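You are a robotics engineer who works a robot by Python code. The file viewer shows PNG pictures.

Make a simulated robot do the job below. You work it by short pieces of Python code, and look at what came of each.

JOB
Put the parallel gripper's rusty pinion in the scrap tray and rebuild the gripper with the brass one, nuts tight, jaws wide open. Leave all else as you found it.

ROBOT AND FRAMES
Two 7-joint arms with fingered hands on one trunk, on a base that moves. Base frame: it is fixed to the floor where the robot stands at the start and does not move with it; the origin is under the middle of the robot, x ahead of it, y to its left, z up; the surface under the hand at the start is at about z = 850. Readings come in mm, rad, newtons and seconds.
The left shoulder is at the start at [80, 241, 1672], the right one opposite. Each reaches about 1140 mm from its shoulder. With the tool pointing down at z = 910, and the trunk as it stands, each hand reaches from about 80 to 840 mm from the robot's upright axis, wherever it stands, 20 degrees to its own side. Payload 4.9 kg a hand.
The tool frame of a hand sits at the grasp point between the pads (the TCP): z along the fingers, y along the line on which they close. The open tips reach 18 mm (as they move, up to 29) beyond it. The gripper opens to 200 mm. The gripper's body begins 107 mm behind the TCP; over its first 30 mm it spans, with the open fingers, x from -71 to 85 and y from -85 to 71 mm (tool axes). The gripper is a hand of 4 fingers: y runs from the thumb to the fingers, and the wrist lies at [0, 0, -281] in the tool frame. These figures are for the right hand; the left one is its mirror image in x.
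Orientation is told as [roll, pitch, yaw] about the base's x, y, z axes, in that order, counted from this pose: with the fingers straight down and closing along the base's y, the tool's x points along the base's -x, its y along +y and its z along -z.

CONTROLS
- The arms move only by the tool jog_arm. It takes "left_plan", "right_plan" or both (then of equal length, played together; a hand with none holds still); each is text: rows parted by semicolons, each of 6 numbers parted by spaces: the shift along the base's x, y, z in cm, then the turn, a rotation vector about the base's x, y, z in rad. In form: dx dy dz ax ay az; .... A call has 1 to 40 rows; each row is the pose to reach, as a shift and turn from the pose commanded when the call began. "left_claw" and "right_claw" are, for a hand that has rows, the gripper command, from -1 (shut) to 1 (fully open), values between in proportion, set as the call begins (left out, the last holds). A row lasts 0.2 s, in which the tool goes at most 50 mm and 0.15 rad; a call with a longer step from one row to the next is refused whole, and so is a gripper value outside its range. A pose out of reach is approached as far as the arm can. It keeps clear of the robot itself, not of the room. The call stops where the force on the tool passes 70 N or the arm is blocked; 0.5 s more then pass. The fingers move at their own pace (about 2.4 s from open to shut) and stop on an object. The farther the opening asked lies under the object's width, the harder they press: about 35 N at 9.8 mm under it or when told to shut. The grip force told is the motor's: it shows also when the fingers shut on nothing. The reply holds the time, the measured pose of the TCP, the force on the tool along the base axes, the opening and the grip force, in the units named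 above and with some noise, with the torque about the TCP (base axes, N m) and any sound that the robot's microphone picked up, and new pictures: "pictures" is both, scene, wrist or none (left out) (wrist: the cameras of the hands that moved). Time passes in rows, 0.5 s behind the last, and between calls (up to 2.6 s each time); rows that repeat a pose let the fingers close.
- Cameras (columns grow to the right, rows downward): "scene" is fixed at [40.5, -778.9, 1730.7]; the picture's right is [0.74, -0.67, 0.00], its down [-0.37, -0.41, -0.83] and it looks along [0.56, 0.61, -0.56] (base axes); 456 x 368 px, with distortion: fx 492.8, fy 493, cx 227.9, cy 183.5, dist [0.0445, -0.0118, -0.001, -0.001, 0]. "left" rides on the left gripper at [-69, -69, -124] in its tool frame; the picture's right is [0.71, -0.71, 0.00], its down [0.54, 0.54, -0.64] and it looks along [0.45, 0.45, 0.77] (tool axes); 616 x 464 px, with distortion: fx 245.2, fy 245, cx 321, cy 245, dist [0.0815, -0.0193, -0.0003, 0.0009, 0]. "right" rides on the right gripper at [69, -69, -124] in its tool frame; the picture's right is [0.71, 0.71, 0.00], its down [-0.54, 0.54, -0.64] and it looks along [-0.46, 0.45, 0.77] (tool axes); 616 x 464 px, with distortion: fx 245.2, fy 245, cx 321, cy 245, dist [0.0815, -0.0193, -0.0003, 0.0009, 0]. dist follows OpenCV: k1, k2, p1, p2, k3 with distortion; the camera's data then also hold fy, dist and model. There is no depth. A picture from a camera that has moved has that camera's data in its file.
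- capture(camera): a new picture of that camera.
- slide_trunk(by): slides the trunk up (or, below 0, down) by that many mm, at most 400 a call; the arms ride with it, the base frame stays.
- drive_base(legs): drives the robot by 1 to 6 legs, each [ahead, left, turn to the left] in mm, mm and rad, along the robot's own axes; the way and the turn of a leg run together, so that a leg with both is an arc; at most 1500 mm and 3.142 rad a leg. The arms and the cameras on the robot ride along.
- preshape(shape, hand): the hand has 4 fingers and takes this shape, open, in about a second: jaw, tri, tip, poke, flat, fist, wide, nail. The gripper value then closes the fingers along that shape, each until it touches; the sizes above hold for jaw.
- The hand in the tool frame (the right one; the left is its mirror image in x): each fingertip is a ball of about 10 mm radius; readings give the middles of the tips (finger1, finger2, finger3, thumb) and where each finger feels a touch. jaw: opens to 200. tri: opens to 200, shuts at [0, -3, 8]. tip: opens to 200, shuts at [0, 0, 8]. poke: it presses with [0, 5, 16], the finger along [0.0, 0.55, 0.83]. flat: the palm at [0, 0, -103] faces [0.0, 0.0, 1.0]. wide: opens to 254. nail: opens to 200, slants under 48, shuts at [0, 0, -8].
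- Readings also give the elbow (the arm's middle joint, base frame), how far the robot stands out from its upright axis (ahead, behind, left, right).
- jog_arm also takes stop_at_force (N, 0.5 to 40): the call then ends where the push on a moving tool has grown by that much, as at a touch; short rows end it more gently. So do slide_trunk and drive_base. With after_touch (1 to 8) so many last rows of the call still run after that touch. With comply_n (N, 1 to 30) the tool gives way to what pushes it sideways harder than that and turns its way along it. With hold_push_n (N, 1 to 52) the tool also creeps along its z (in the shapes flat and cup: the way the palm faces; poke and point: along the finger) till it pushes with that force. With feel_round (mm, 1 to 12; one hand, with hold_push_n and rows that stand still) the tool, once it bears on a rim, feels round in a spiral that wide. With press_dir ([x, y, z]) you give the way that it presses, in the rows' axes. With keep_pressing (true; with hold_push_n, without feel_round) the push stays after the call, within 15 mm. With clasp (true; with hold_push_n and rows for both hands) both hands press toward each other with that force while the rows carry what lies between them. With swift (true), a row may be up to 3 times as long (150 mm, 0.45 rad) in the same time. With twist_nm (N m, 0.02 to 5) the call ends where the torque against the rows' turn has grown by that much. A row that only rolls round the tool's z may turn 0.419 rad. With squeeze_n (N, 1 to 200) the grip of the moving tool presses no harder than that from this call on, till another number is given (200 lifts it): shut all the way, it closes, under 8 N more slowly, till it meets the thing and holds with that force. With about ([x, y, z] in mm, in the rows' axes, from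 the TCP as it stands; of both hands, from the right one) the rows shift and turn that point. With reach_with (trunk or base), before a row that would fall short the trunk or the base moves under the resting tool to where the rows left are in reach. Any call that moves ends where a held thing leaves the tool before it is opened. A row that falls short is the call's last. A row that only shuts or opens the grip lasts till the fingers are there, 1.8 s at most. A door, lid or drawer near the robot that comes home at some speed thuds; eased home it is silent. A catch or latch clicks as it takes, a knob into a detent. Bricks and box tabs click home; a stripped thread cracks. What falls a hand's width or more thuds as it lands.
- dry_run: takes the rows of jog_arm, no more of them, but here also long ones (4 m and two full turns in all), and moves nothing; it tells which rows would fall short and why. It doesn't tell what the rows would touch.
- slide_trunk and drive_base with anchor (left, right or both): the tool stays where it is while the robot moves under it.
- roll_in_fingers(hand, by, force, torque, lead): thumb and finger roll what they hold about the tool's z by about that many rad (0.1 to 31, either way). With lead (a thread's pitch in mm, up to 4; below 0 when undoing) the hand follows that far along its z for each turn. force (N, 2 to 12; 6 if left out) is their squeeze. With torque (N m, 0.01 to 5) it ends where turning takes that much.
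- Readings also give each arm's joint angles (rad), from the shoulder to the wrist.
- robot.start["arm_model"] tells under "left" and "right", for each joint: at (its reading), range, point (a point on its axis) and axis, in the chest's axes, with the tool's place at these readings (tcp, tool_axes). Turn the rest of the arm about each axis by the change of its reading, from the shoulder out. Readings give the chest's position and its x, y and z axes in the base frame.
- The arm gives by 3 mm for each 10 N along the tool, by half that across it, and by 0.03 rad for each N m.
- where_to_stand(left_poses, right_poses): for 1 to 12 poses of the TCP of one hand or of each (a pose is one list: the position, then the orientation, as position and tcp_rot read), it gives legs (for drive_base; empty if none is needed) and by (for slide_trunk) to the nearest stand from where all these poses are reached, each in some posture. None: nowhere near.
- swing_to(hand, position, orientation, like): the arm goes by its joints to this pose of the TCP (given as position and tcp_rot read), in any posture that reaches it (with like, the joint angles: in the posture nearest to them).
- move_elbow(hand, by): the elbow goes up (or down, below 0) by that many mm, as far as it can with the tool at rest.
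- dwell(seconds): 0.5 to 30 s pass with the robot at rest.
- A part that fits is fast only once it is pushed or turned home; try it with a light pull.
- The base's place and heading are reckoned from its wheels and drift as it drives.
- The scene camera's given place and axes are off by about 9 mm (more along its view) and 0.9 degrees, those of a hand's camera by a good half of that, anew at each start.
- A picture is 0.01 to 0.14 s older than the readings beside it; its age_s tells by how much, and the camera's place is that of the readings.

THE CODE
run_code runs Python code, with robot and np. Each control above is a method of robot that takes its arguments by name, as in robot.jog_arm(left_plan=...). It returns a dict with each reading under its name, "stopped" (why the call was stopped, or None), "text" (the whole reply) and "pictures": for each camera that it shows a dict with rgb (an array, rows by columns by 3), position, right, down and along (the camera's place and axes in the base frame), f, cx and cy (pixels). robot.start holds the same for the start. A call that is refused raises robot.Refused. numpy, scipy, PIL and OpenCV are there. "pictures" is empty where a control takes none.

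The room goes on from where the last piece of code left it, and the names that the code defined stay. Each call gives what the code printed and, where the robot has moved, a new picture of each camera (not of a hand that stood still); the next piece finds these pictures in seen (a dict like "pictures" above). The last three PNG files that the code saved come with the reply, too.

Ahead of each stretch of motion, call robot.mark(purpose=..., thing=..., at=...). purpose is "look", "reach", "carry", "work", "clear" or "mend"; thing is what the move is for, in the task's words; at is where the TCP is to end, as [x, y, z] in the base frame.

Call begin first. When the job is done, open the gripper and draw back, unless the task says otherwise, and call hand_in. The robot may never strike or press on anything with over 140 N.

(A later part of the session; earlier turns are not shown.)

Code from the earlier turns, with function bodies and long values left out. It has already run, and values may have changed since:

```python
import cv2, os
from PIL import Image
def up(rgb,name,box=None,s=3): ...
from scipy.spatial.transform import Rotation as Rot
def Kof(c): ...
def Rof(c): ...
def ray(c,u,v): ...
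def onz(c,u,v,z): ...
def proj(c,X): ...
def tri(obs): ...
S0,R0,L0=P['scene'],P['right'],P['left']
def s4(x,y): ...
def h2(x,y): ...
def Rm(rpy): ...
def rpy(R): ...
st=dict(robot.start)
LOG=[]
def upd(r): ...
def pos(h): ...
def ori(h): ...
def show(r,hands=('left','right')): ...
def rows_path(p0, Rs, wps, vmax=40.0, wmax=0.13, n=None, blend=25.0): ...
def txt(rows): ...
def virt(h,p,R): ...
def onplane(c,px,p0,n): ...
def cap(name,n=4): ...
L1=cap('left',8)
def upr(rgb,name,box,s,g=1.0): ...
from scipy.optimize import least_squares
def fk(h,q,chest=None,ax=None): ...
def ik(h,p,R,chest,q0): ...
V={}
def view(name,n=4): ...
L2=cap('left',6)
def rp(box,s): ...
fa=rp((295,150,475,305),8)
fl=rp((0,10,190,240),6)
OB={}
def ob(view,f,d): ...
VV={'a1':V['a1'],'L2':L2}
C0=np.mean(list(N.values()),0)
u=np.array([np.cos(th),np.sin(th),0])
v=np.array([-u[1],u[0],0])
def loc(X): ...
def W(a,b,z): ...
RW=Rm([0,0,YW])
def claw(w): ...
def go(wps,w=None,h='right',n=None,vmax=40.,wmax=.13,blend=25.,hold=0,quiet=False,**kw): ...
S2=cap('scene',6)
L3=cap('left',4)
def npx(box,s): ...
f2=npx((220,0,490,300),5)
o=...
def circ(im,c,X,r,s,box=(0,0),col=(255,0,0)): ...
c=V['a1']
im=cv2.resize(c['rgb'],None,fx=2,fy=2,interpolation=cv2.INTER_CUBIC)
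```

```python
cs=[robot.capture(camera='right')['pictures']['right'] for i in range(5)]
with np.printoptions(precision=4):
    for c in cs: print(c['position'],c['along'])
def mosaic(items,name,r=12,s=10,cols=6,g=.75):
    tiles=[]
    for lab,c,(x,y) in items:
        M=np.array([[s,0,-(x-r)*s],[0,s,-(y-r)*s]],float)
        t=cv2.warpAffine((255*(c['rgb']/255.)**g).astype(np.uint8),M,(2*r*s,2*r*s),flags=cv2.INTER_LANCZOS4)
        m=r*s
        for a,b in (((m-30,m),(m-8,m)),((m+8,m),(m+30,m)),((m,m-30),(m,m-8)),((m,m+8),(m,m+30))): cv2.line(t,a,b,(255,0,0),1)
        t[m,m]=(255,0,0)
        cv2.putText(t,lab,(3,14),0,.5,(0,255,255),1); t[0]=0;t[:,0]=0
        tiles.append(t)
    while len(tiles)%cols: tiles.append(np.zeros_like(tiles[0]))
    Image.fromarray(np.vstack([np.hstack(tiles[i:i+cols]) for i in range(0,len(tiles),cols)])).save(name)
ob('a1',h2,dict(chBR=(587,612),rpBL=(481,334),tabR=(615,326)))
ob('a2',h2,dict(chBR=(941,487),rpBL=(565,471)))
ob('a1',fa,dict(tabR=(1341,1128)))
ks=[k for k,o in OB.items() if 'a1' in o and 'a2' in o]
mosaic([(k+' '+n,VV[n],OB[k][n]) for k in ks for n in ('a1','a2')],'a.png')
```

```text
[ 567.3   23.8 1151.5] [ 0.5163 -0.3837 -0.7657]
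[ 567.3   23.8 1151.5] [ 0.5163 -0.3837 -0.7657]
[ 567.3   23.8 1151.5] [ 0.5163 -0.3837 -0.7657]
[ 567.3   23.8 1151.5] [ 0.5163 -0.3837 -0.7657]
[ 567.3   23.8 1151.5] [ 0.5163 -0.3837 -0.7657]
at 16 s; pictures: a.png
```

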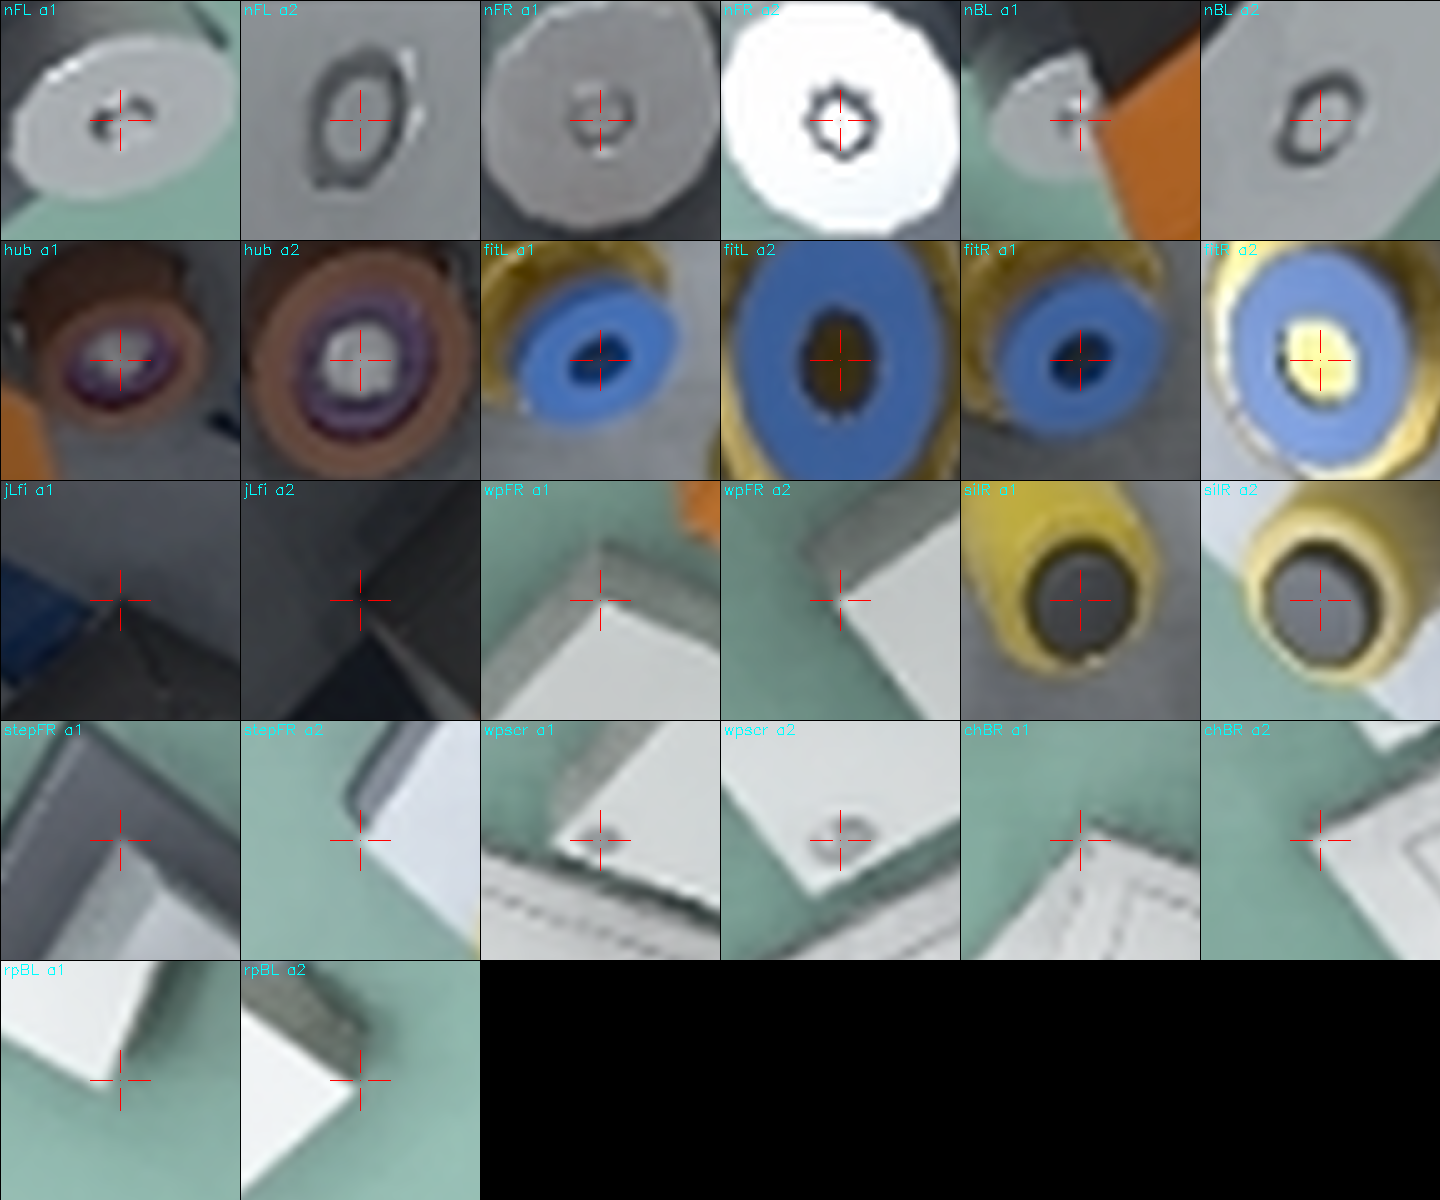

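```python
def rel(c,p,R):
    with np.printoptions(precision=4): print(np.round(R.T@(c['position']-p),2),np.round(c['position']-p,2),(R.T@Rof(c).T).T.ravel())
s=robot.start
rel(R0,np.array(s['right_position']),Rm(s['right_tcp_rot']))
for n in ('a1','a2'): rel(V[n],V[n]['p'],V[n]['R'])
rel(L0,np.array(s['left_position']),Rm(s['left_tcp_rot']))
rel(L1,np.array(LOG[0]['left_position']),Rm(LOG[0]['left_tcp_rot']))
rel(L2,np.array(LOG[3]['left_position']),Rm(LOG[3]['left_tcp_rot']))
rel(L3,pos('left'),ori('left'))
rel(seen['right'],pos('right'),ori('right'))
for l in LOG: print(l['t'],l['robot x, y, heading'],l['chest position'],l['left_position'])
```

```text
[  69.65  -71.65 -123.6 ] [-69.6 -71.7 123.6] [ 0.7079  0.7063  0.0001 -0.5419  0.5432 -0.6412 -0.453   0.4539  0.7674]
[  67.64  -68.82 -122.72] [-73.4 -61.7 123.2] [ 0.7082  0.706   0.0004 -0.5414  0.5434 -0.6415 -0.4531  0.4541  0.7671]
[  68.39  -69.12 -123.87] [-78.6  57.4 123.8] [ 0.7069  0.7073  0.002  -0.541   0.5425 -0.6426 -0.4557  0.4532  0.7661]
[ -67.38  -69.64 -124.3 ] [ 67.7 -69.7 124.1] [ 0.708  -0.7062  0.      0.5416  0.543  -0.6417  0.4532  0.4543  0.767 ]
[ -67.82  -67.5  -123.03] [-140.7  -20.    64. ] [ 0.7074 -0.7068  0.0012  0.5414  0.541  -0.6436  0.4542  0.4561  0.7653]
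[ -68.12  -67.99 -125.13] [-142.1  -20.3   65.7] [ 0.7049 -0.7093  0.001   0.5431  0.5389 -0.644   0.4563  0.4545  0.765 ]
[ -68.12  -67.99 -125.13] [-142.1  -20.3   65.7] [ 0.7049 -0.7093  0.0012  0.5431  0.5387 -0.644   0.4561  0.4546  0.765 ]
[  68.39  -69.12 -123.87] [-78.6  57.4 123.8] [ 0.7069  0.7073  0.002  -0.541   0.5425 -0.6427 -0.4557  0.4532  0.7662]
4.5 [4.6, 2.4, -0.004] [7.3, -0.1, 1672.4] [793.4, 282.3, 1095.3]
7.4 [117.9, -0.3, 0.0] [123.5, 1.0, 1671.7] [793.6, 284.0, 1094.7]
8.7 [117.7, -0.3, 0.0] [123.2, 0.8, 1622.2] [793.3, 284.2, 1094.9]
12.3 [117.7, -0.3, 0.0] [119.1, 1.4, 1622.7] [495.1, 305.4, 1071.5]
13.2 [117.7, -0.3, 0.0] [119.3, 1.5, 1622.7] [495.4, 305.4, 1071.4]
16.3 [117.7, -0.3, 0.0] [119.3, 1.6, 1622.7] [495.3, 305.5, 1071.4]
at 16 s; pictures: none, as the robot has not moved
```

```python
def nudge(k,n,dx,dy): OB[k][n]=(OB[k][n][0]+dx,OB[k][n][1]+dy)
nudge('stepFR','a1',4,4.5);nudge('stepFR','a2',-.2,0);nudge('rpBL','a1',-1.5,1);nudge('rpBL','a2',-.3,.8);nudge('chBR','a1',1,-1.3);nudge('chBR','a2',-.7,0)
nudge('hub','a1',0,.3);nudge('hub','a2',0.1,.2);nudge('nFL','a1',.2,-.2);nudge('nFR','a1',.2,-.3);nudge('nFL','a2',-.2,0);nudge('nFR','a2',.2,0.1);nudge('silR','a2',-.3,.8);nudge('silR','a1',.1,.4)
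del OB['jLfi']; 
MT=np.array([69.,-69,-124]); s2=np.sqrt(.5)
ca=np.radians(39.9); MA=np.array([[s2,s2,0],[-s2*np.cos(ca),s2*np.cos(ca),-np.sin(ca)],[-s2*np.sin(ca),s2*np.sin(ca),np.cos(ca)]])
def camof(c,d,mode,dv=None):
    if mode=='cam': p=np.array(c['position']); A=Rof(c); U,_,Vt=np.linalg.svd(A); A=U@Vt
    else: p=c['p']+c['R']@MT; A=(c['R']@MA.T).T
    p=p+A.T@d[:3]; A=Rot.from_rotvec(d[3:]).as_matrix().T@A
    if dv is not None: p=p+dv[:3]; A=A@Rot.from_rotvec(dv[3:]).as_matrix().T
    o=dict(c); o['position']=p; o['right'],o['down'],o['along']=A; return o
def BA(names,mode,sv=(.5,.0015),verbose=True,extra=None,d0=None):
    ks=[k for k,o in OB.items() if sum(n in o for n in names)>1]
    X0=[tri([(V[n],*OB[k][n]) for n in names if n in OB[k]])[0] for k in ks]
    nv=len(names)
    def f(x):
        d=x[:6]*np.r_[1,1,1,.01,.01,.01]; dv=x[6:6+6*nv].reshape(nv,6)*np.r_[1,1,1,.01,.01,.01]; X=x[6+6*nv:].reshape(-1,3)
        res=[d[:3]/3.,d[3:]/.006,(dv[:,:3]/sv[0]).ravel(),(dv[:,3:]/sv[1]).ravel()]
        rr=[]
        for j,n in enumerate(names):
            idx=[i for i,k in enumerate(ks) if n in OB[k]]
            rr.append((proj(camof(V[n],d,mode,dv[j]),X[idx])-np.array([OB[ks[i]][n] for i in idx])).ravel()/.35)
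        if extra: res.append(extra(d,dict(zip(ks,X))))
        f.rr=rr
        return np.concatenate(res+rr)
    o=least_squares(f,np.r_[np.zeros(6+6*nv),np.ravel(X0)],loss='soft_l1',f_scale=2.); f(o.x)
    d=o.x[:6]*np.r_[1,1,1,.01,.01,.01]; dv=o.x[6:6+6*nv].reshape(nv,6)*np.r_[1,1,1,.01,.01,.01]; X=dict(zip(ks,o.x[6+6*nv:].reshape(-1,3)))
    cov=np.linalg.inv(o.jac.T@o.jac); sd=np.sqrt(np.diag(cov))
    if verbose:
        print(mode,'cost %.1f'%o.cost,'dt',np.round(d[:3],2).tolist(),'dr deg',np.round(np.degrees(d[3:]),2).tolist(),'sd',np.round(sd[:6]*np.r_[1,1,1,.57,.57,.57],2).tolist(),'rms px',[round(float(np.sqrt(np.mean(r**2))*.35),2) for r in f.rr])
    return d,dict(zip(names,dv)),X
for m in ('cam','tcp'):
    d,dv,X=BA(['a1','a2'],m)
    for k in X: print('  ',k,loc(X[k]))
```

```text
cam cost 2.9 dt [-1.92, -0.02, -0.03] dr deg [-0.09, -0.26, -0.13] sd [1.19, 3.0, 3.0, 0.24, 0.26, 0.29] rms px [0.11, 0.08]
   nFL [-35.6  64.3 929.8]
   nFR [-35.9 -71.8 930.4]
   nBL [ 38.6  64.3 929.6]
   hub [  1.   -3.9 927.4]
   fitL [-70.7  18.6 916.5]
   fitR [-70.7 -26.  916.1]
   wpFR [121.3  20.7 871.4]
   silR [-70.9 -71.1 922.2]
   stepFR [-90.5 -86.7 890.8]
   wpscr [225.1  26.7 874.3]
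   chBR [258.5   6.  858.5]
   rpBL [  42.8 -174.   873.7]
tcp cost 4.1 dt [-2.83, -0.04, -0.05] dr deg [0.01, -0.27, -0.1] sd [1.21, 3.0, 3.0, 0.24, 0.26, 0.29] rms px [0.12, 0.1]
   nFL [-35.9  65.5 928.4]
   nFR [-36.3 -71.8 928.6]
   nBL [ 39.1  65.5 927.9]
   hub [  1.   -3.3 925.7]
   fitL [-71.4  19.5 915. ]
   fitR [-71.4 -25.5 914.4]
   wpFR [123.   21.6 868.3]
   silR [-71.7 -71.  920.4]
   stepFR [-91.5 -86.7 888.3]
   wpscr [228.4  27.7 870.8]
   chBR [262.4   6.7 854.5]
   rpBL [  43.5 -175.4  870. ]
at 16 s; pictures: none, as the robot has not moved
```

```python
print(st['left_width'],st['left_fingertips']); print(st['text'])
d1,dv1,X1=BA(['a1','a2'],'cam',verbose=False); d2_,dv2,X2=BA(['a1','a2'],'tcp',verbose=False)
for mode,d,dv,X in (('cam',d1,dv1,X1),('tcp',d2_,dv2,X2)):
    c1=camof(V['a1'],d,mode,dv['a1']); c2=camof(V['a2'],d,mode,dv['a2'])
    print(mode,'foot fi',loc(onz(c2,*f2(520,778),920.5)),'foot fo',loc(onz(c1,*fa(1005,845),920.5)),'bo',loc(onz(c1,*fa(1103,713),920.5)))
    for n,p1,p2 in (('padlow fo',(893,601),(458,935)),('padlow fi',(781,540),(532,876)),):
        Xx,e=tri([(c1,*fa(*p1)),(c2,*f2(*p2))]); print(n,loc(Xx),e)
```

```text
49.2 [[-35.6, 0.9, 7.9], [0.2, 35.1, 8.5], [34.4, 0.6, 8.1], [1.2, -35.2, 7.8]]
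t: 16.3
left_position: [495.3, 305.5, 1071.4]
left_tcp_rot: [0.357, 0.337, -2.154]
left_wrist_force: [0.0, -0.8, 0.0]
left_torque: [0.04, 0.0, 0.0]
left_width: 49.2
left_gripper_force: 0.0
left_shape: jaw
left_fingertips: [[-35.6, 0.9, 7.9], [0.2, 35.1, 8.5], [34.4, 0.6, 8.1], [1.2, -35.2, 7.8]]
left_joint angles: [0.161, -0.639, 0.052, 2.51, 0.058, -1.384, -0.836]
left_elbow: [-34.4, 206.5, 1238.3]
right_position: [645.9, -33.6, 1027.7]
right_tcp_rot: [0.003, 0.002, -1.426]
right_wrist_force: [0.3, -0.5, -0.3]
right_torque: [0.03, 0.0, 0.0]
right_width: 58.4
right_gripper_force: 0.0
right_shape: tip
right_fingertips: [[138.6, -0.3, -7.0], [-0.2, 27.0, 2.4], [-139.5, -0.2, -7.0], [-0.5, -34.7, 4.3]]
right_joint angles: [-0.501, 0.122, 0.079, 1.859, -0.009, -1.976, 0.276]
right_elbow: [284.7, -198.1, 1185.3]
right joints allow a turn about the tool's z of: [2.793, -3.316]
trunk travel left (down, up): [-640.0, 200.0]
robot x, y, heading: [117.7, -0.3, 0.0]
stands out: [613.0, 300.0, 376.0, 346.0]
chest position: [119.3, 1.6, 1622.7]
chest axes: [[1.0, 0.0016, -0.0015], [-0.0016, 1.0, -0.0005], [0.0015, 0.0005, 1.0]]
cam foot fi [ -9.5 -38.5 920.5] foot fo [ -9.9 -61.  920.5] bo [ 13.8 -60.7 920.5]
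padlow fo [-11.3 -50.9 968.8] [0.3, 0.3]
padlow fi [-10.8 -35.1 969.7] [0.2, 0.2]
tcp foot fi [-10.2 -37.7 920.5] foot fo [-10.8 -61.6 920.5] bo [ 12.9 -61.4 920.5]
padlow fo [-11.5 -50.8 967.7] [0.4, 0.4]
padlow fi [-11.  -34.8 968.7] [0.2, 0.2]
at 16 s; pictures: none, as the robot has not moved
```

```python
f3=rp((0,60,200,360),4); Rr=ori('right'); pr=pos('right')
for n,p,yy in (('j3',(497,382),-13),('j2',(685,245),-13),('under1',(565,345),-8),('under2',(640,298),-8),('under j3',(500,420),-13),('under j2',(680,290),-13),('tip',(360,484),0)):
    X=onplane(L3,f3(*p),pr+Rr[:,1]*yy,Rr[:,1]); print(n,Rr.T@(X-pr))
c=camof(V['a2'],d1,'cam')
for n,p,pl,nn in (('f1 j2',(1143,318),-13,1),('f1 j3',(1190,120),-13,1),('th j2',(381,380),13,0),('th j3',(540,390),13,0),('f2 j2',(845,692),13,0),('f2 j3',(778,570),13,0)):
    X=onplane(c,h2(*p),pr+Rr[:,nn]*pl,Rr[:,nn]); print(n,Rr.T@(X-pr))
```

```text
j3 [127.4 -13.  -35.1]
j2 [100.4 -13.  -66.5]
under1 [110.8  -8.  -42.6]
under2 [ 99.2  -8.  -53.6]
under j3 [123.2 -13.  -25.7]
under j2 [ 97.  -13.  -56.6]
tip [137.3  -0.   -3.3]
f1 j2 [ 90.9 -13.  -64.2]
f1 j3 [113.3 -13.  -36.2]
th j2 [ 13.  -73.4 -55. ]
th j3 [ 13.  -49.5 -26.5]
f2 j2 [ 13.   61.2 -53.6]
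f2 j3 [ 13.   41.6 -22.3]
at 16 s; pictures: none, as the robot has not moved
```

```python
r=go([(W(1.4,-48,1012),RW),(W(1.4,-48,959),RW)],w=70,vmax=14)
c=view('a3'); L4=cap('left',3)
up(c['rgb'],'a.png',(180,0,500,320),4)
upr(L4['rgb'],'b.png',(0,60,200,300),4,.8)
```

```text
t 18.0 stopped: None
  right p [647.1, -33.7, 959.8] rot [0.002, -0.005, -1.425] F [0.8, 0.4, -0.2] T [-0.02, 0.0, -0.02] w 69.7 gf 0.0
  | right joints allow a turn about the tool's z of: [2.793, -3.316]
  loc [  1.4 -46.6 959.8] tips [[146.4, -0.3, -13.4], [0.0, 45.2, 8.2], [-145.9, 0.7, -12.7], [0.0, -44.9, 8.1]]
at 18 s; pictures: scene, right, a.png, b.png
```

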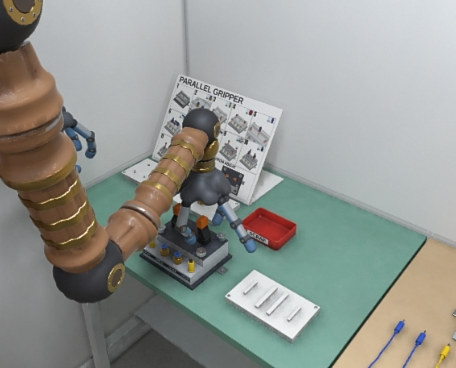

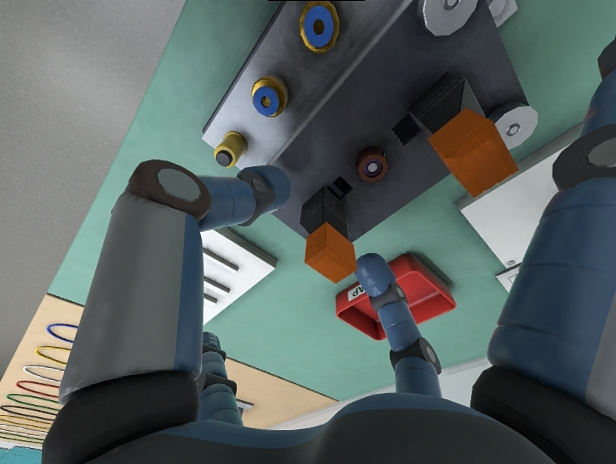

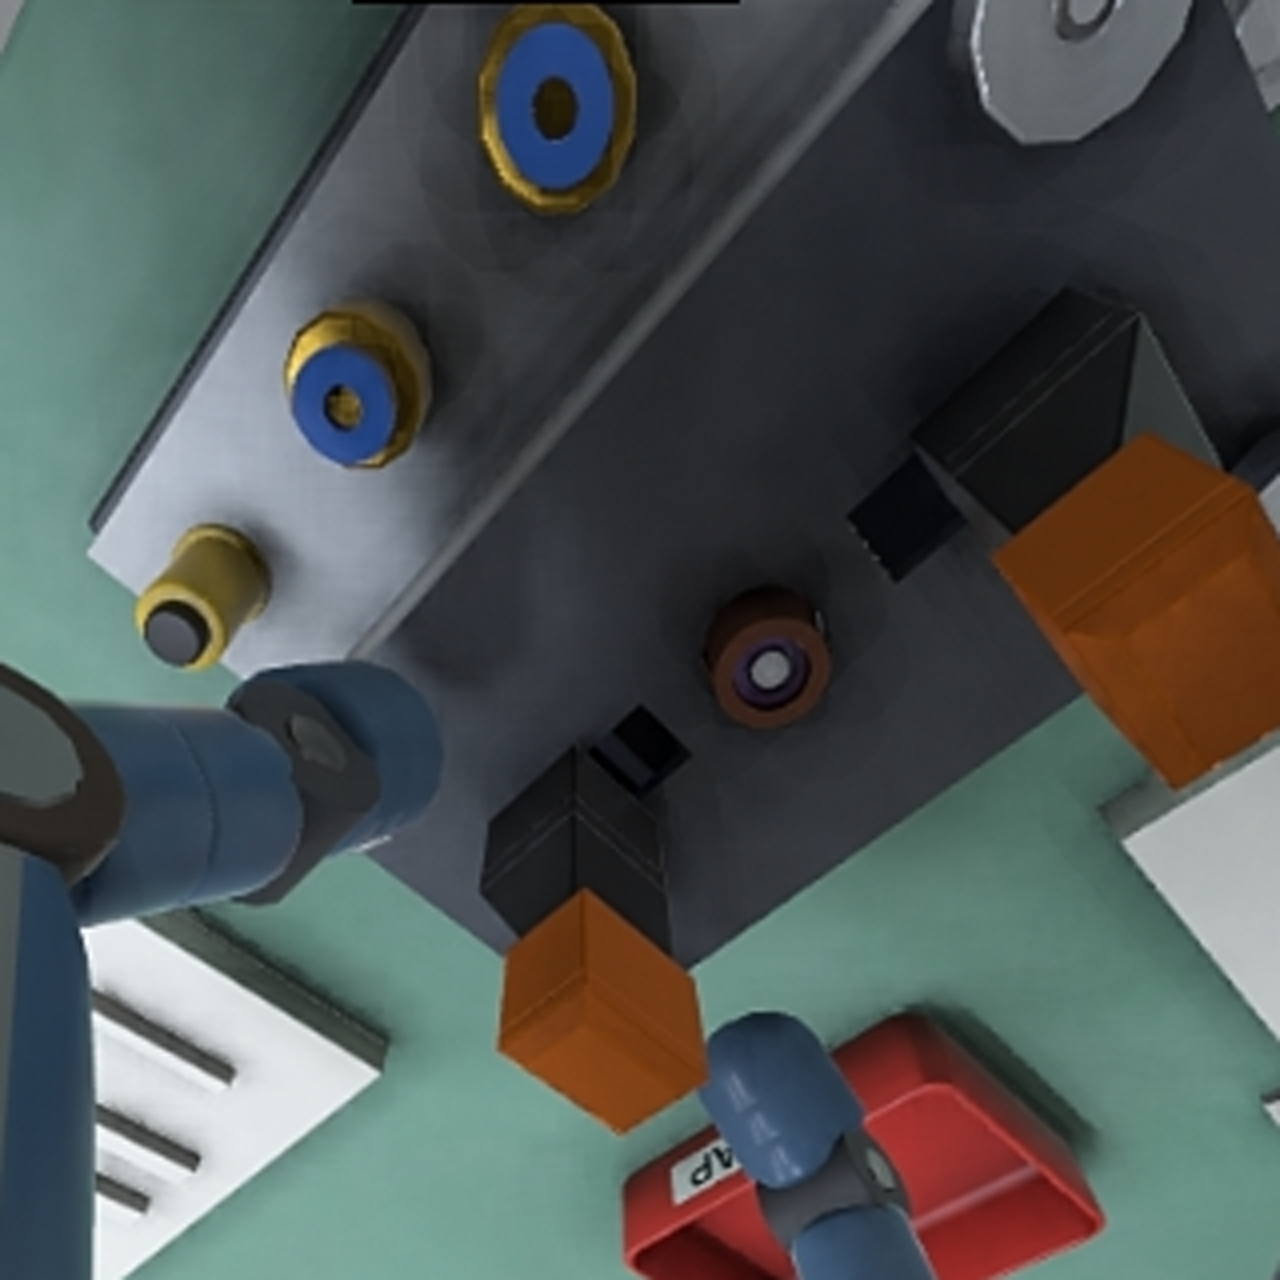

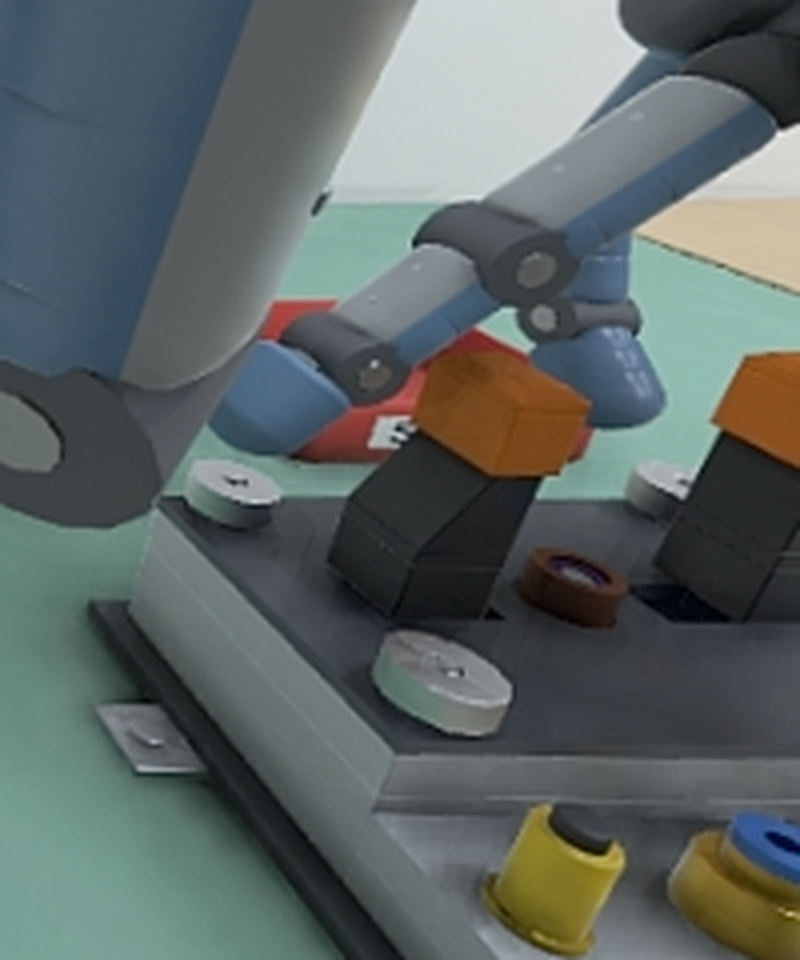

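```python
f3=npx((180,0,500,320),4)
ob('a3',f3,dict(nFL=(1087,6),hub=(769,671),fitL=(555,107),fitR=(343,405),silR=(174,635),stepFR=(88,553),wpFR=(1123,841),rpBL=(381,1072),slotLf=(846,517),slotLb=(895,583),slotRf=(641,704),slotRb=(692,753),pRfi=(584,888)))
ob('a3',lambda x,y:(x,y),dict(nBL=(514,129.5),wpscr=(510,264),chBR=(495.5,275)))
ob('a2',f2,dict(slotLf=(777,543),slotLb=(825,606),slotRf=(585,734),slotRb=(631,786),pRfi=(532,876)))
ob('a1',fa,dict(slotLf=(581,591),slotLb=(647,528),slotRf=(815,720)))
mosaic([(k+' a3',V['a3'],o['a3']) for k,o in OB.items() if 'a3' in o]+[(k+' '+n,V[n],OB[k][n]) for k in ('slotLf','slotLb','slotRf','slotRb','pRfi') for n in ('a1','a2') if n in OB[k]],'a.png',g=.6)
for m in ('cam','tcp'):
    d,dv,X=BA(['a1','a2','a3'],m)
    print({n:np.round(np.r_[x[:3],x[3:]*1000],1).tolist() for n,x in dv.items()})
    for k in X: print('  ',k,loc(X[k]))
rel(V['a3'],V['a3']['p'],V['a3']['R'])
```

```text
cam cost 21.5 dt [-1.33, -4.16, -3.28] dr deg [-0.2, -0.32, -0.19] sd [1.13, 2.87, 3.08, 0.2, 0.26, 0.29] rms px [0.17, 0.26, 0.22]
{'a1': [0.0, -0.1, -0.3, -0.0, 0.1, -1.0], 'a2': [-0.2, 0.0, 0.0, 0.9, -0.9, 1.0], 'a3': [0.1, 0.1, 0.3, -1.6, 0.9, -0.1]}
   nFL [-37.2  69.5 921.9]
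   nFR [-37.7 -71.3 922.3]
   nBL [ 39.5  70.1 921.7]
   hub [  0.3  -0.9 919.1]
   fitL [-73.9  22.3 907.9]
   fitR [-73.9 -23.9 907.4]
   wpFR [125.3  24.7 861.6]
   silR [-74.  -70.5 913.6]
   stepFR [-94.  -86.8 880.8]
   wpscr [231.3  30.2 866.5]
   chBR [267.9   9.6 847.7]
   rpBL [  43.7 -177.2  863.7]
   slotLf [ -6.5  21.5 907.8]
   slotLb [  7.9  21.4 907.9]
   slotRf [ -6.6 -23.2 908. ]
   slotRb [  7.9 -23.3 907.1]
   pRfi [-10.7 -34.2 960.3]
tcp cost 21.9 dt [-2.18, -1.45, -1.23] dr deg [-0.13, -0.34, -0.17] sd [1.13, 2.4, 2.62, 0.2, 0.26, 0.29] rms px [0.18, 0.26, 0.22]
{'a1': [0.0, -0.0, -0.6, -0.1, 0.4, -0.6], 'a2': [-0.5, -0.0, 0.4, 0.7, -0.7, 0.8], 'a3': [0.4, 0.1, 0.1, -1.5, 0.6, -0.3]}
   nFL [-36.3  67.1 926.4]
   nFR [-36.9 -71.4 926.5]
   nBL [ 39.3  67.7 925.9]
   hub [  0.5  -2.2 923.4]
   fitL [-72.5  20.7 912.6]
   fitR [-72.6 -24.7 912.1]
   wpFR [124.   23.1 866.1]
   silR [-72.7 -70.6 918. ]
   stepFR [-92.5 -86.6 885.5]
   wpscr [228.8  28.6 870.6]
   chBR [265.1   8.2 851.8]
   rpBL [  43.5 -176.   867.8]
   slotLf [ -6.1  19.9 912.4]
   slotLb [  8.1  19.8 912.3]
   slotRf [ -6.3 -24.1 912.4]
   slotRb [  7.9 -24.2 911.6]
   pRfi [-10.4 -35.  964.1]
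[  68.11  -68.5  -122.08] [-78.   58.  121.6] [ 0.7069  0.7073  0.0009 -0.5411  0.5417 -0.6432 -0.4555  0.4542  0.7657]
at 18 s; pictures: a.png
```

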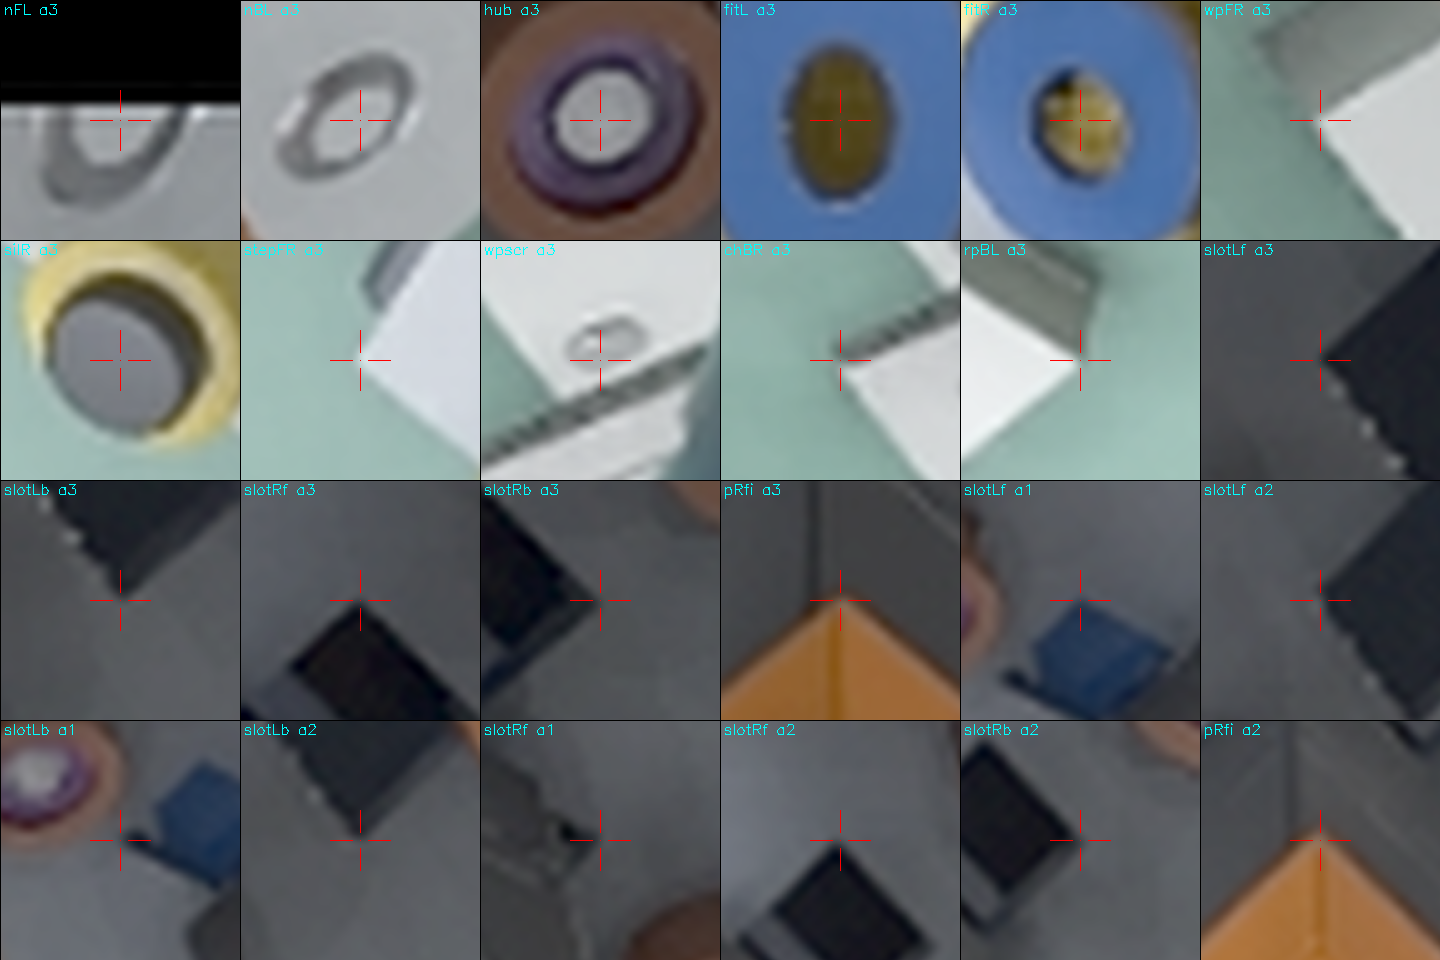

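```python
nudge('wpscr','a3',.6,-1.9);nudge('chBR','a3',0,.7);nudge('nBL','a3',-1.5,-.3);nudge('silR','a3',-.5,.7); del OB['nFL']['a3']
def still(n=1): return '; '.join(['0 0 0 0 0 0']*n)
def grip(w,n=1,quiet=False,**kw):
    r=upd(robot.jog_arm(right_plan=still(n),right_claw=claw(w),**kw))
    if not quiet: show(r,['right']); print('  loc',loc(pos('right')),'tips',r['right_fingertips'])
    return r
r=grip(0,squeeze_n=25)
print(r['text'])
c=view('a4'); up(c['rgb'],'a.png',(220,110,440,330),5)
```

```text
t 20.5 stopped: None
  right p [647.3, -34.2, 958.0] rot [0.002, -0.005, -1.425] F [0.5, -0.1, -0.2] T [0.01, -0.02, 0.0] w 19.6 gf 25.3
  | right_touch: [-, [0.1, 10.7, 7.6], -, [-0.5, -13.1, 6.4]]
  | right joints allow a turn about the tool's z of: [2.793, -3.316]
  loc [  1.5 -47.1 958. ] tips [[135.0, 0.2, -4.4], [-0.1, 17.3, 8.7], [-135.3, -0.5, -3.8], [0.5, -18.7, 7.2]]
t: 20.5
left_position: [495.4, 305.5, 1071.4]
left_tcp_rot: [0.357, 0.337, -2.154]
left_wrist_force: [-0.3, -0.7, -0.6]
left_mean force: [0.12, -0.02, -0.02]
left_torque: [0.01, -0.02, 0.03]
left_width: 49.2
left_gripper_force: 0.0
left_shape: jaw
left_fingertips: [[-35.6, 0.9, 7.9], [0.2, 35.1, 8.5], [34.4, 0.6, 8.1], [1.2, -35.2, 7.8]]
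left_joint angles: [0.161, -0.639, 0.052, 2.51, 0.058, -1.384, -0.836]
left_elbow: [-34.4, 206.5, 1238.3]
right_position: [647.3, -34.2, 958.0]
right_tcp_rot: [0.002, -0.005, -1.425]
right_wrist_force: [0.5, -0.1, -0.2]
right_mean force: [0.09, -0.05, 0.35]
right_torque: [0.01, -0.02, 0.0]
right_width: 19.6
right_gripper_force: 25.3
right_shape: tip
right_fingertips: [[135.0, 0.2, -4.4], [-0.1, 17.3, 8.7], [-135.3, -0.5, -3.8], [0.5, -18.7, 7.2]]
right_touch: [-, [0.1, 10.7, 7.6], -, [-0.5, -13.1, 6.4]]
right_joint angles: [-0.497, 0.093, 0.072, 1.723, -0.014, -1.813, 0.279]
right_elbow: [271.9, -198.4, 1181.4]
right joints allow a turn about the tool's z of: [2.793, -3.316]
trunk travel left (down, up): [-640.0, 200.0]
robot x, y, heading: [117.7, -0.3, 0.0]
stands out: [603.0, 300.0, 376.0, 346.0]
chest position: [119.5, 1.7, 1622.7]
chest axes: [[1.0, 0.0016, -0.0016], [-0.0016, 1.0, -0.0005], [0.0016, 0.0005, 1.0]]
at 21 s; pictures: scene, right, a.png
```

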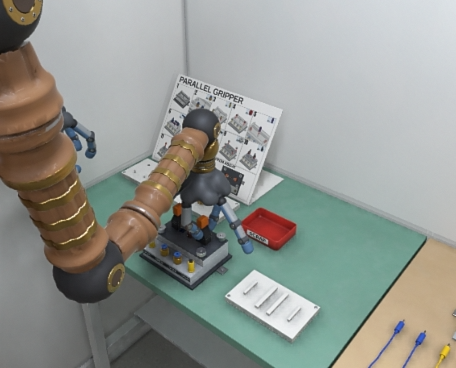

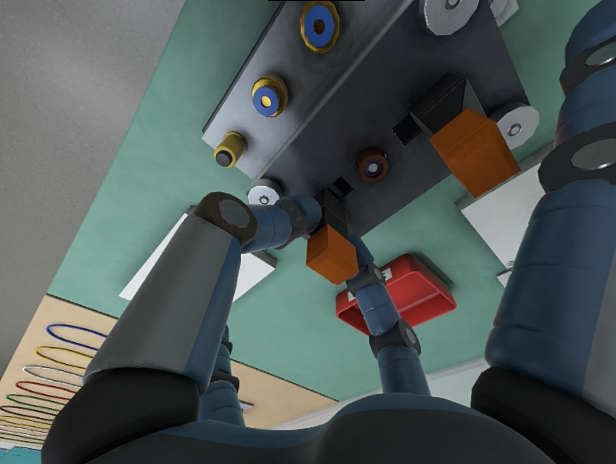

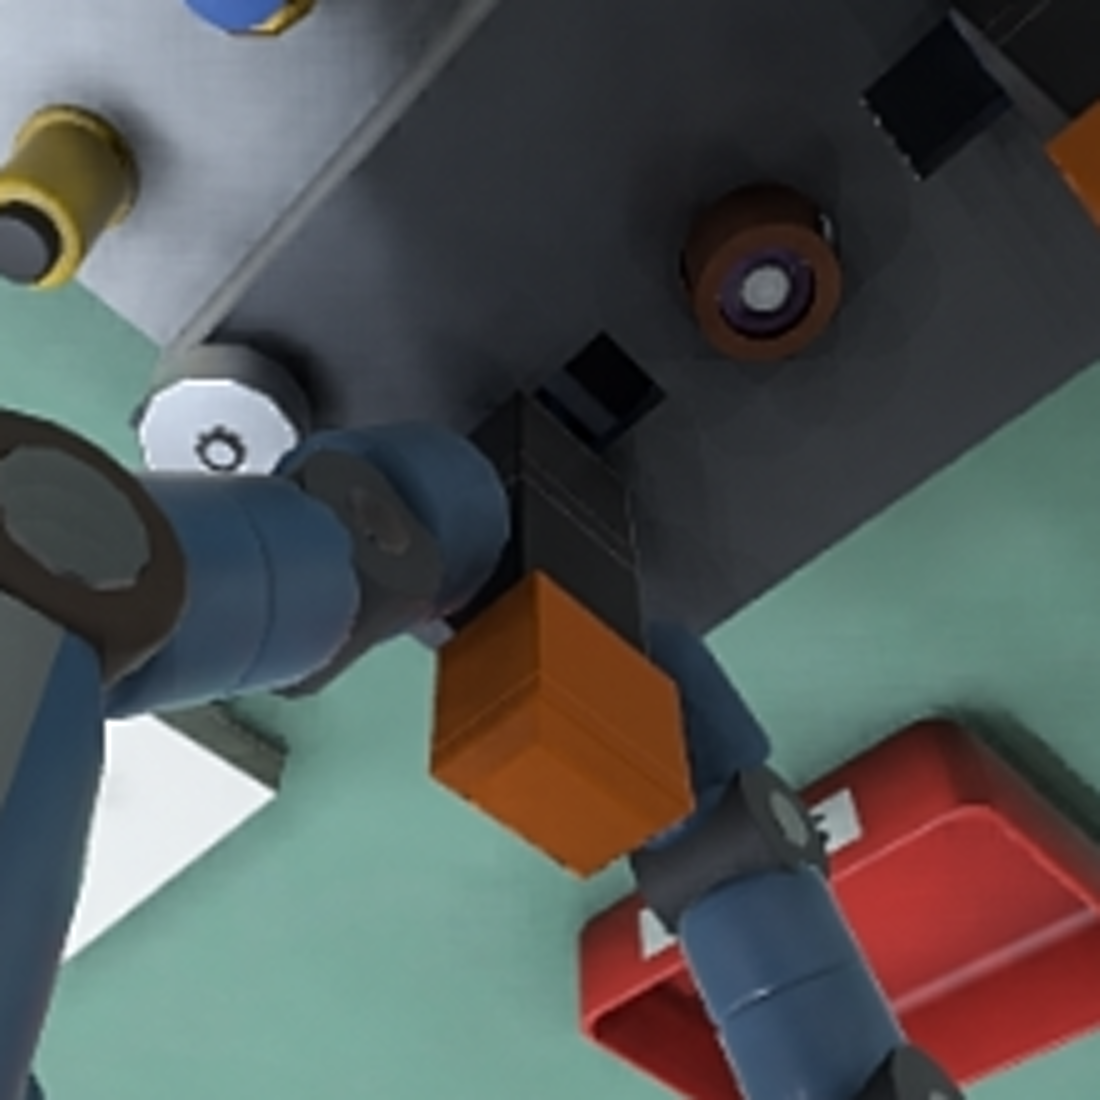

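```python
rel(V['a4'],V['a4']['p'],V['a4']['R']); print(V['a4']['position'],V['a3']['position'])
GR={'jawR':dict(p=pos('right'),R=ori('right'),cam=V['a4'])}
def step(d,n,w=None,rv=(0,0,0),hold=0,quiet=False,**kw):
    rows=np.array([np.r_[np.array(d,float),rv]*(i+1)/n for i in range(n)]+[np.r_[np.array(d,float),rv]]*hold)
    if w is not None: kw['right_claw']=claw(w)
    r=upd(robot.jog_arm(right_plan=txt(rows),**kw))
    if not quiet: show(r,['right']); print('  loc',loc(pos('right')),'tips',r['right_fingertips'],'meanF',r.get('right_mean force'))
    return r
robot.mark(purpose='work',thing="pull the right jaw finger off its post",at=(pos('right')+[0,0,32]).tolist())
r=step([0,0,32],8,stop_at_force=22)
c=view('a5'); up(c['rgb'],'a.png',(220,110,440,330),5)
L5=cap('left',3); upr(L5['rgb'],'b.png',(0,60,200,300),4,.8)
```

```text
[  69.56  -68.18 -125.49] [-77.9  59.5 125. ] [ 0.7065  0.7077  0.0016 -0.5412  0.5418 -0.6431 -0.4561  0.4534  0.7658]
[ 569.4   25.3 1083. ] [ 569.1   24.3 1081.4]
t 22.5 stopped: None
  right p [647.7, -35.4, 991.6] rot [0.002, -0.005, -1.425] F [-0.8, -0.3, -0.5] T [-0.01, -0.02, -0.01] w 19.3 gf 25.6
  | right_touch: [-, [-0.9, 10.7, 7.5], -, [0.4, -12.5, 6.6]]
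  | right joints allow a turn about the tool's z of: [2.793, -3.316]
  | heard: pop
  loc [  1.7 -48.3 991.6] tips [[115.6, 0.5, 5.8], [-0.1, 17.3, 8.7], [-116.2, 0.0, 6.7], [0.5, -18.7, 7.2]] meanF None
at 23 s; pictures: scene, right, a.png, b.png
```

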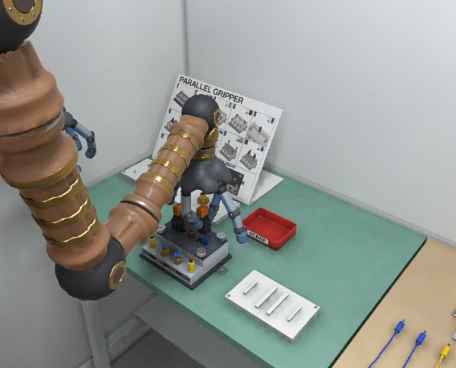

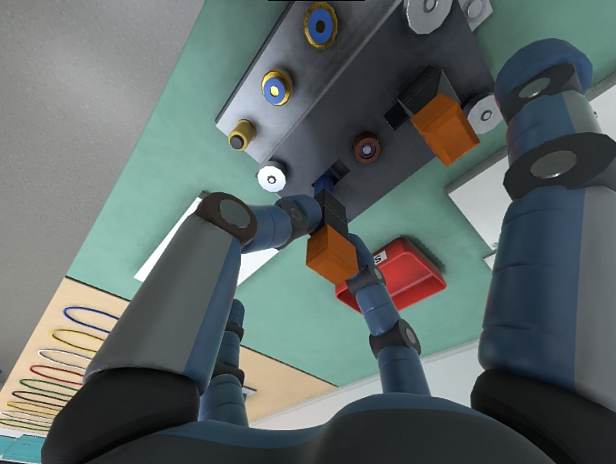

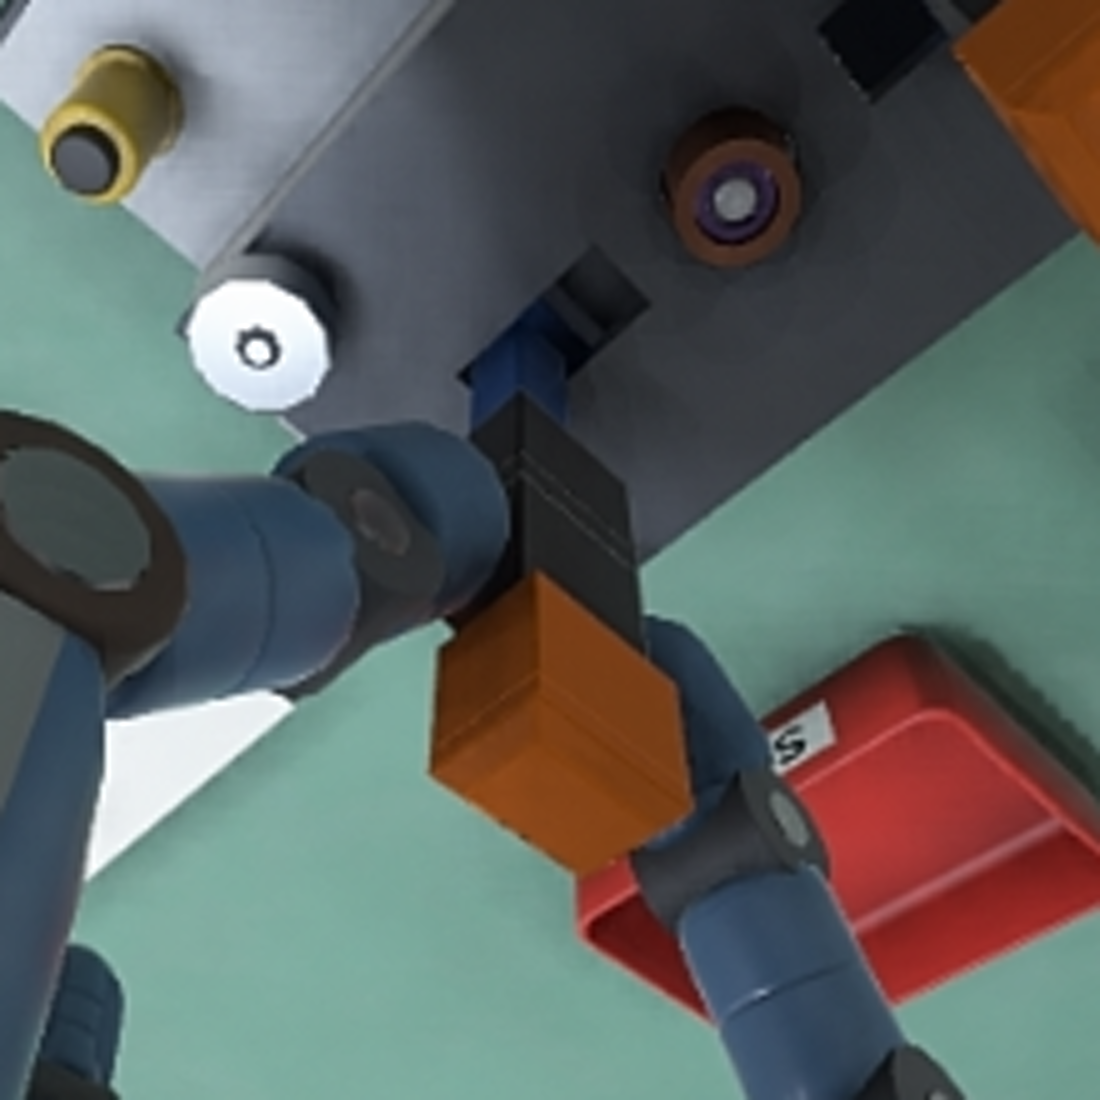

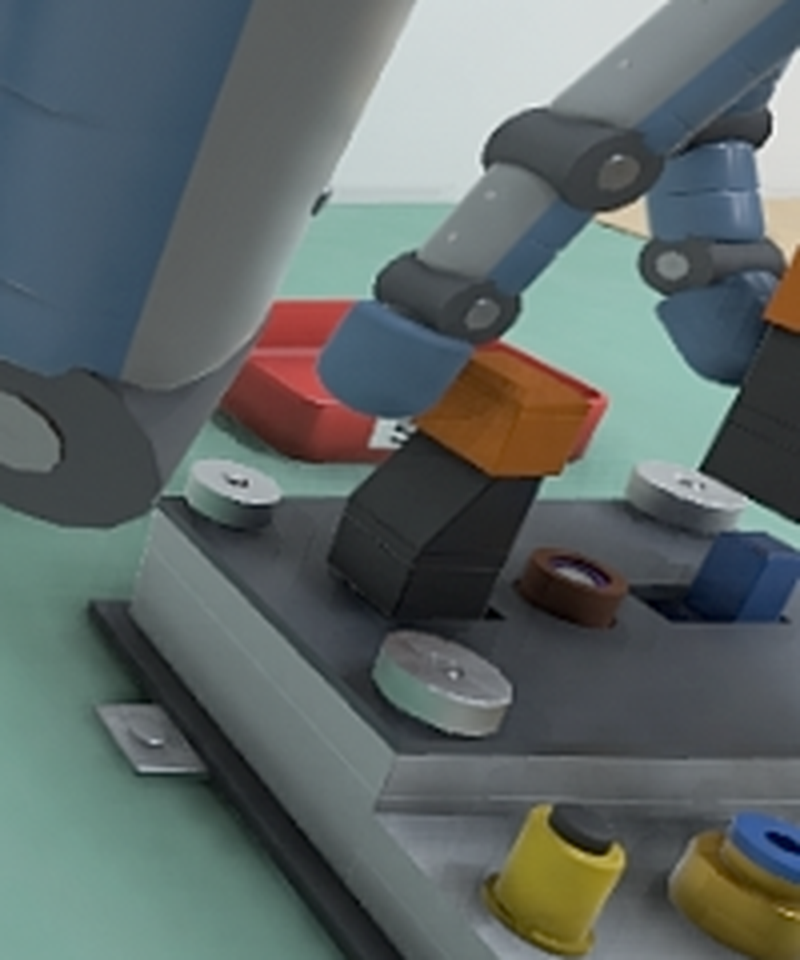

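```python
d1,dv1,X1=BA(['a1','a2','a3'],'tcp')
def ortho(c,z,ur,vr,s,name=None,g=.8):
    # top view, up = +u, left = +v
    us=np.arange(ur[1],ur[0],-1/s); vs=np.arange(vr[1],vr[0],-1/s)
    Vv,Uu=np.meshgrid(vs,us); X=np.array([C0[0],C0[1],z])+Uu.reshape(-1,1)*u+Vv.reshape(-1,1)*v
    Y=(Rof(c)@(X-c['position']).T).T; x=Y[:,0]/Y[:,2]; y_=Y[:,1]/Y[:,2]; r2=x*x+y_*y_; k=c['dist']
    f=1+k[0]*r2+k[1]*r2*r2; xd=x*f+2*k[2]*x*y_+k[3]*(r2+2*x*x); yd=y_*f+k[2]*(r2+2*y_*y_)+2*k[3]*x*y_
    bad=(Y[:,2]<=0)|(r2>3.2)
    mx=np.where(bad,-9,xd*c['f']+c['cx']).reshape(Uu.shape).astype(np.float32); my=np.where(bad,-9,yd*c['fy']+c['cy']).reshape(Uu.shape).astype(np.float32)
    return cv2.remap((255*(c['rgb']/255.)**g).astype(np.uint8),mx,my,cv2.INTER_CUBIC)
def grid(im,ur,vr,s,stp):
    im=im.copy(); ov=im.copy()
    for a in np.arange(np.ceil(ur[0]/stp)*stp,ur[1],stp): yy=int(round((ur[1]-a)*s)); cv2.line(ov,(0,yy),(im.shape[1],yy),(255,255,0),1); cv2.putText(im,'%d'%a,(2,yy-2),0,.4,(255,0,0),1);cv2.putText(ov,'%d'%a,(2,yy-2),0,.4,(255,0,0),1)
    for b in np.arange(np.ceil(vr[0]/stp)*stp,vr[1],stp): xx=int(round((vr[1]-b)*s)); cv2.line(ov,(xx,0),(xx,im.shape[0]),(255,255,0),1); cv2.putText(im,'%d'%b,(xx+2,12),0,.4,(255,0,0),1);cv2.putText(ov,'%d'%b,(xx+2,12),0,.4,(255,0,0),1)
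    return cv2.addWeighted(im,.65,ov,.35,0)
ur,vr=(-200,400),(-520,300)
Image.fromarray(grid(ortho(camof(V['a1'],d1,'tcp'),851,ur,vr,1.5),ur,vr,1.5,50)).save('a.png')
R0['p']=np.array(robot.start['right_position']);R0['R']=Rm(robot.start['right_tcp_rot'])
Image.fromarray(grid(ortho(camof(R0,d1,'tcp'),866,ur,vr,1.5),ur,vr,1.5,50)).save('b.png')
```

```text
tcp cost 13.5 dt [-2.16, -1.02, -0.88] dr deg [-0.01, -0.36, -0.19] sd [1.14, 2.37, 2.59, 0.2, 0.26, 0.29] rms px [0.15, 0.16, 0.16]
at 23 s; pictures: a.png, b.png
```

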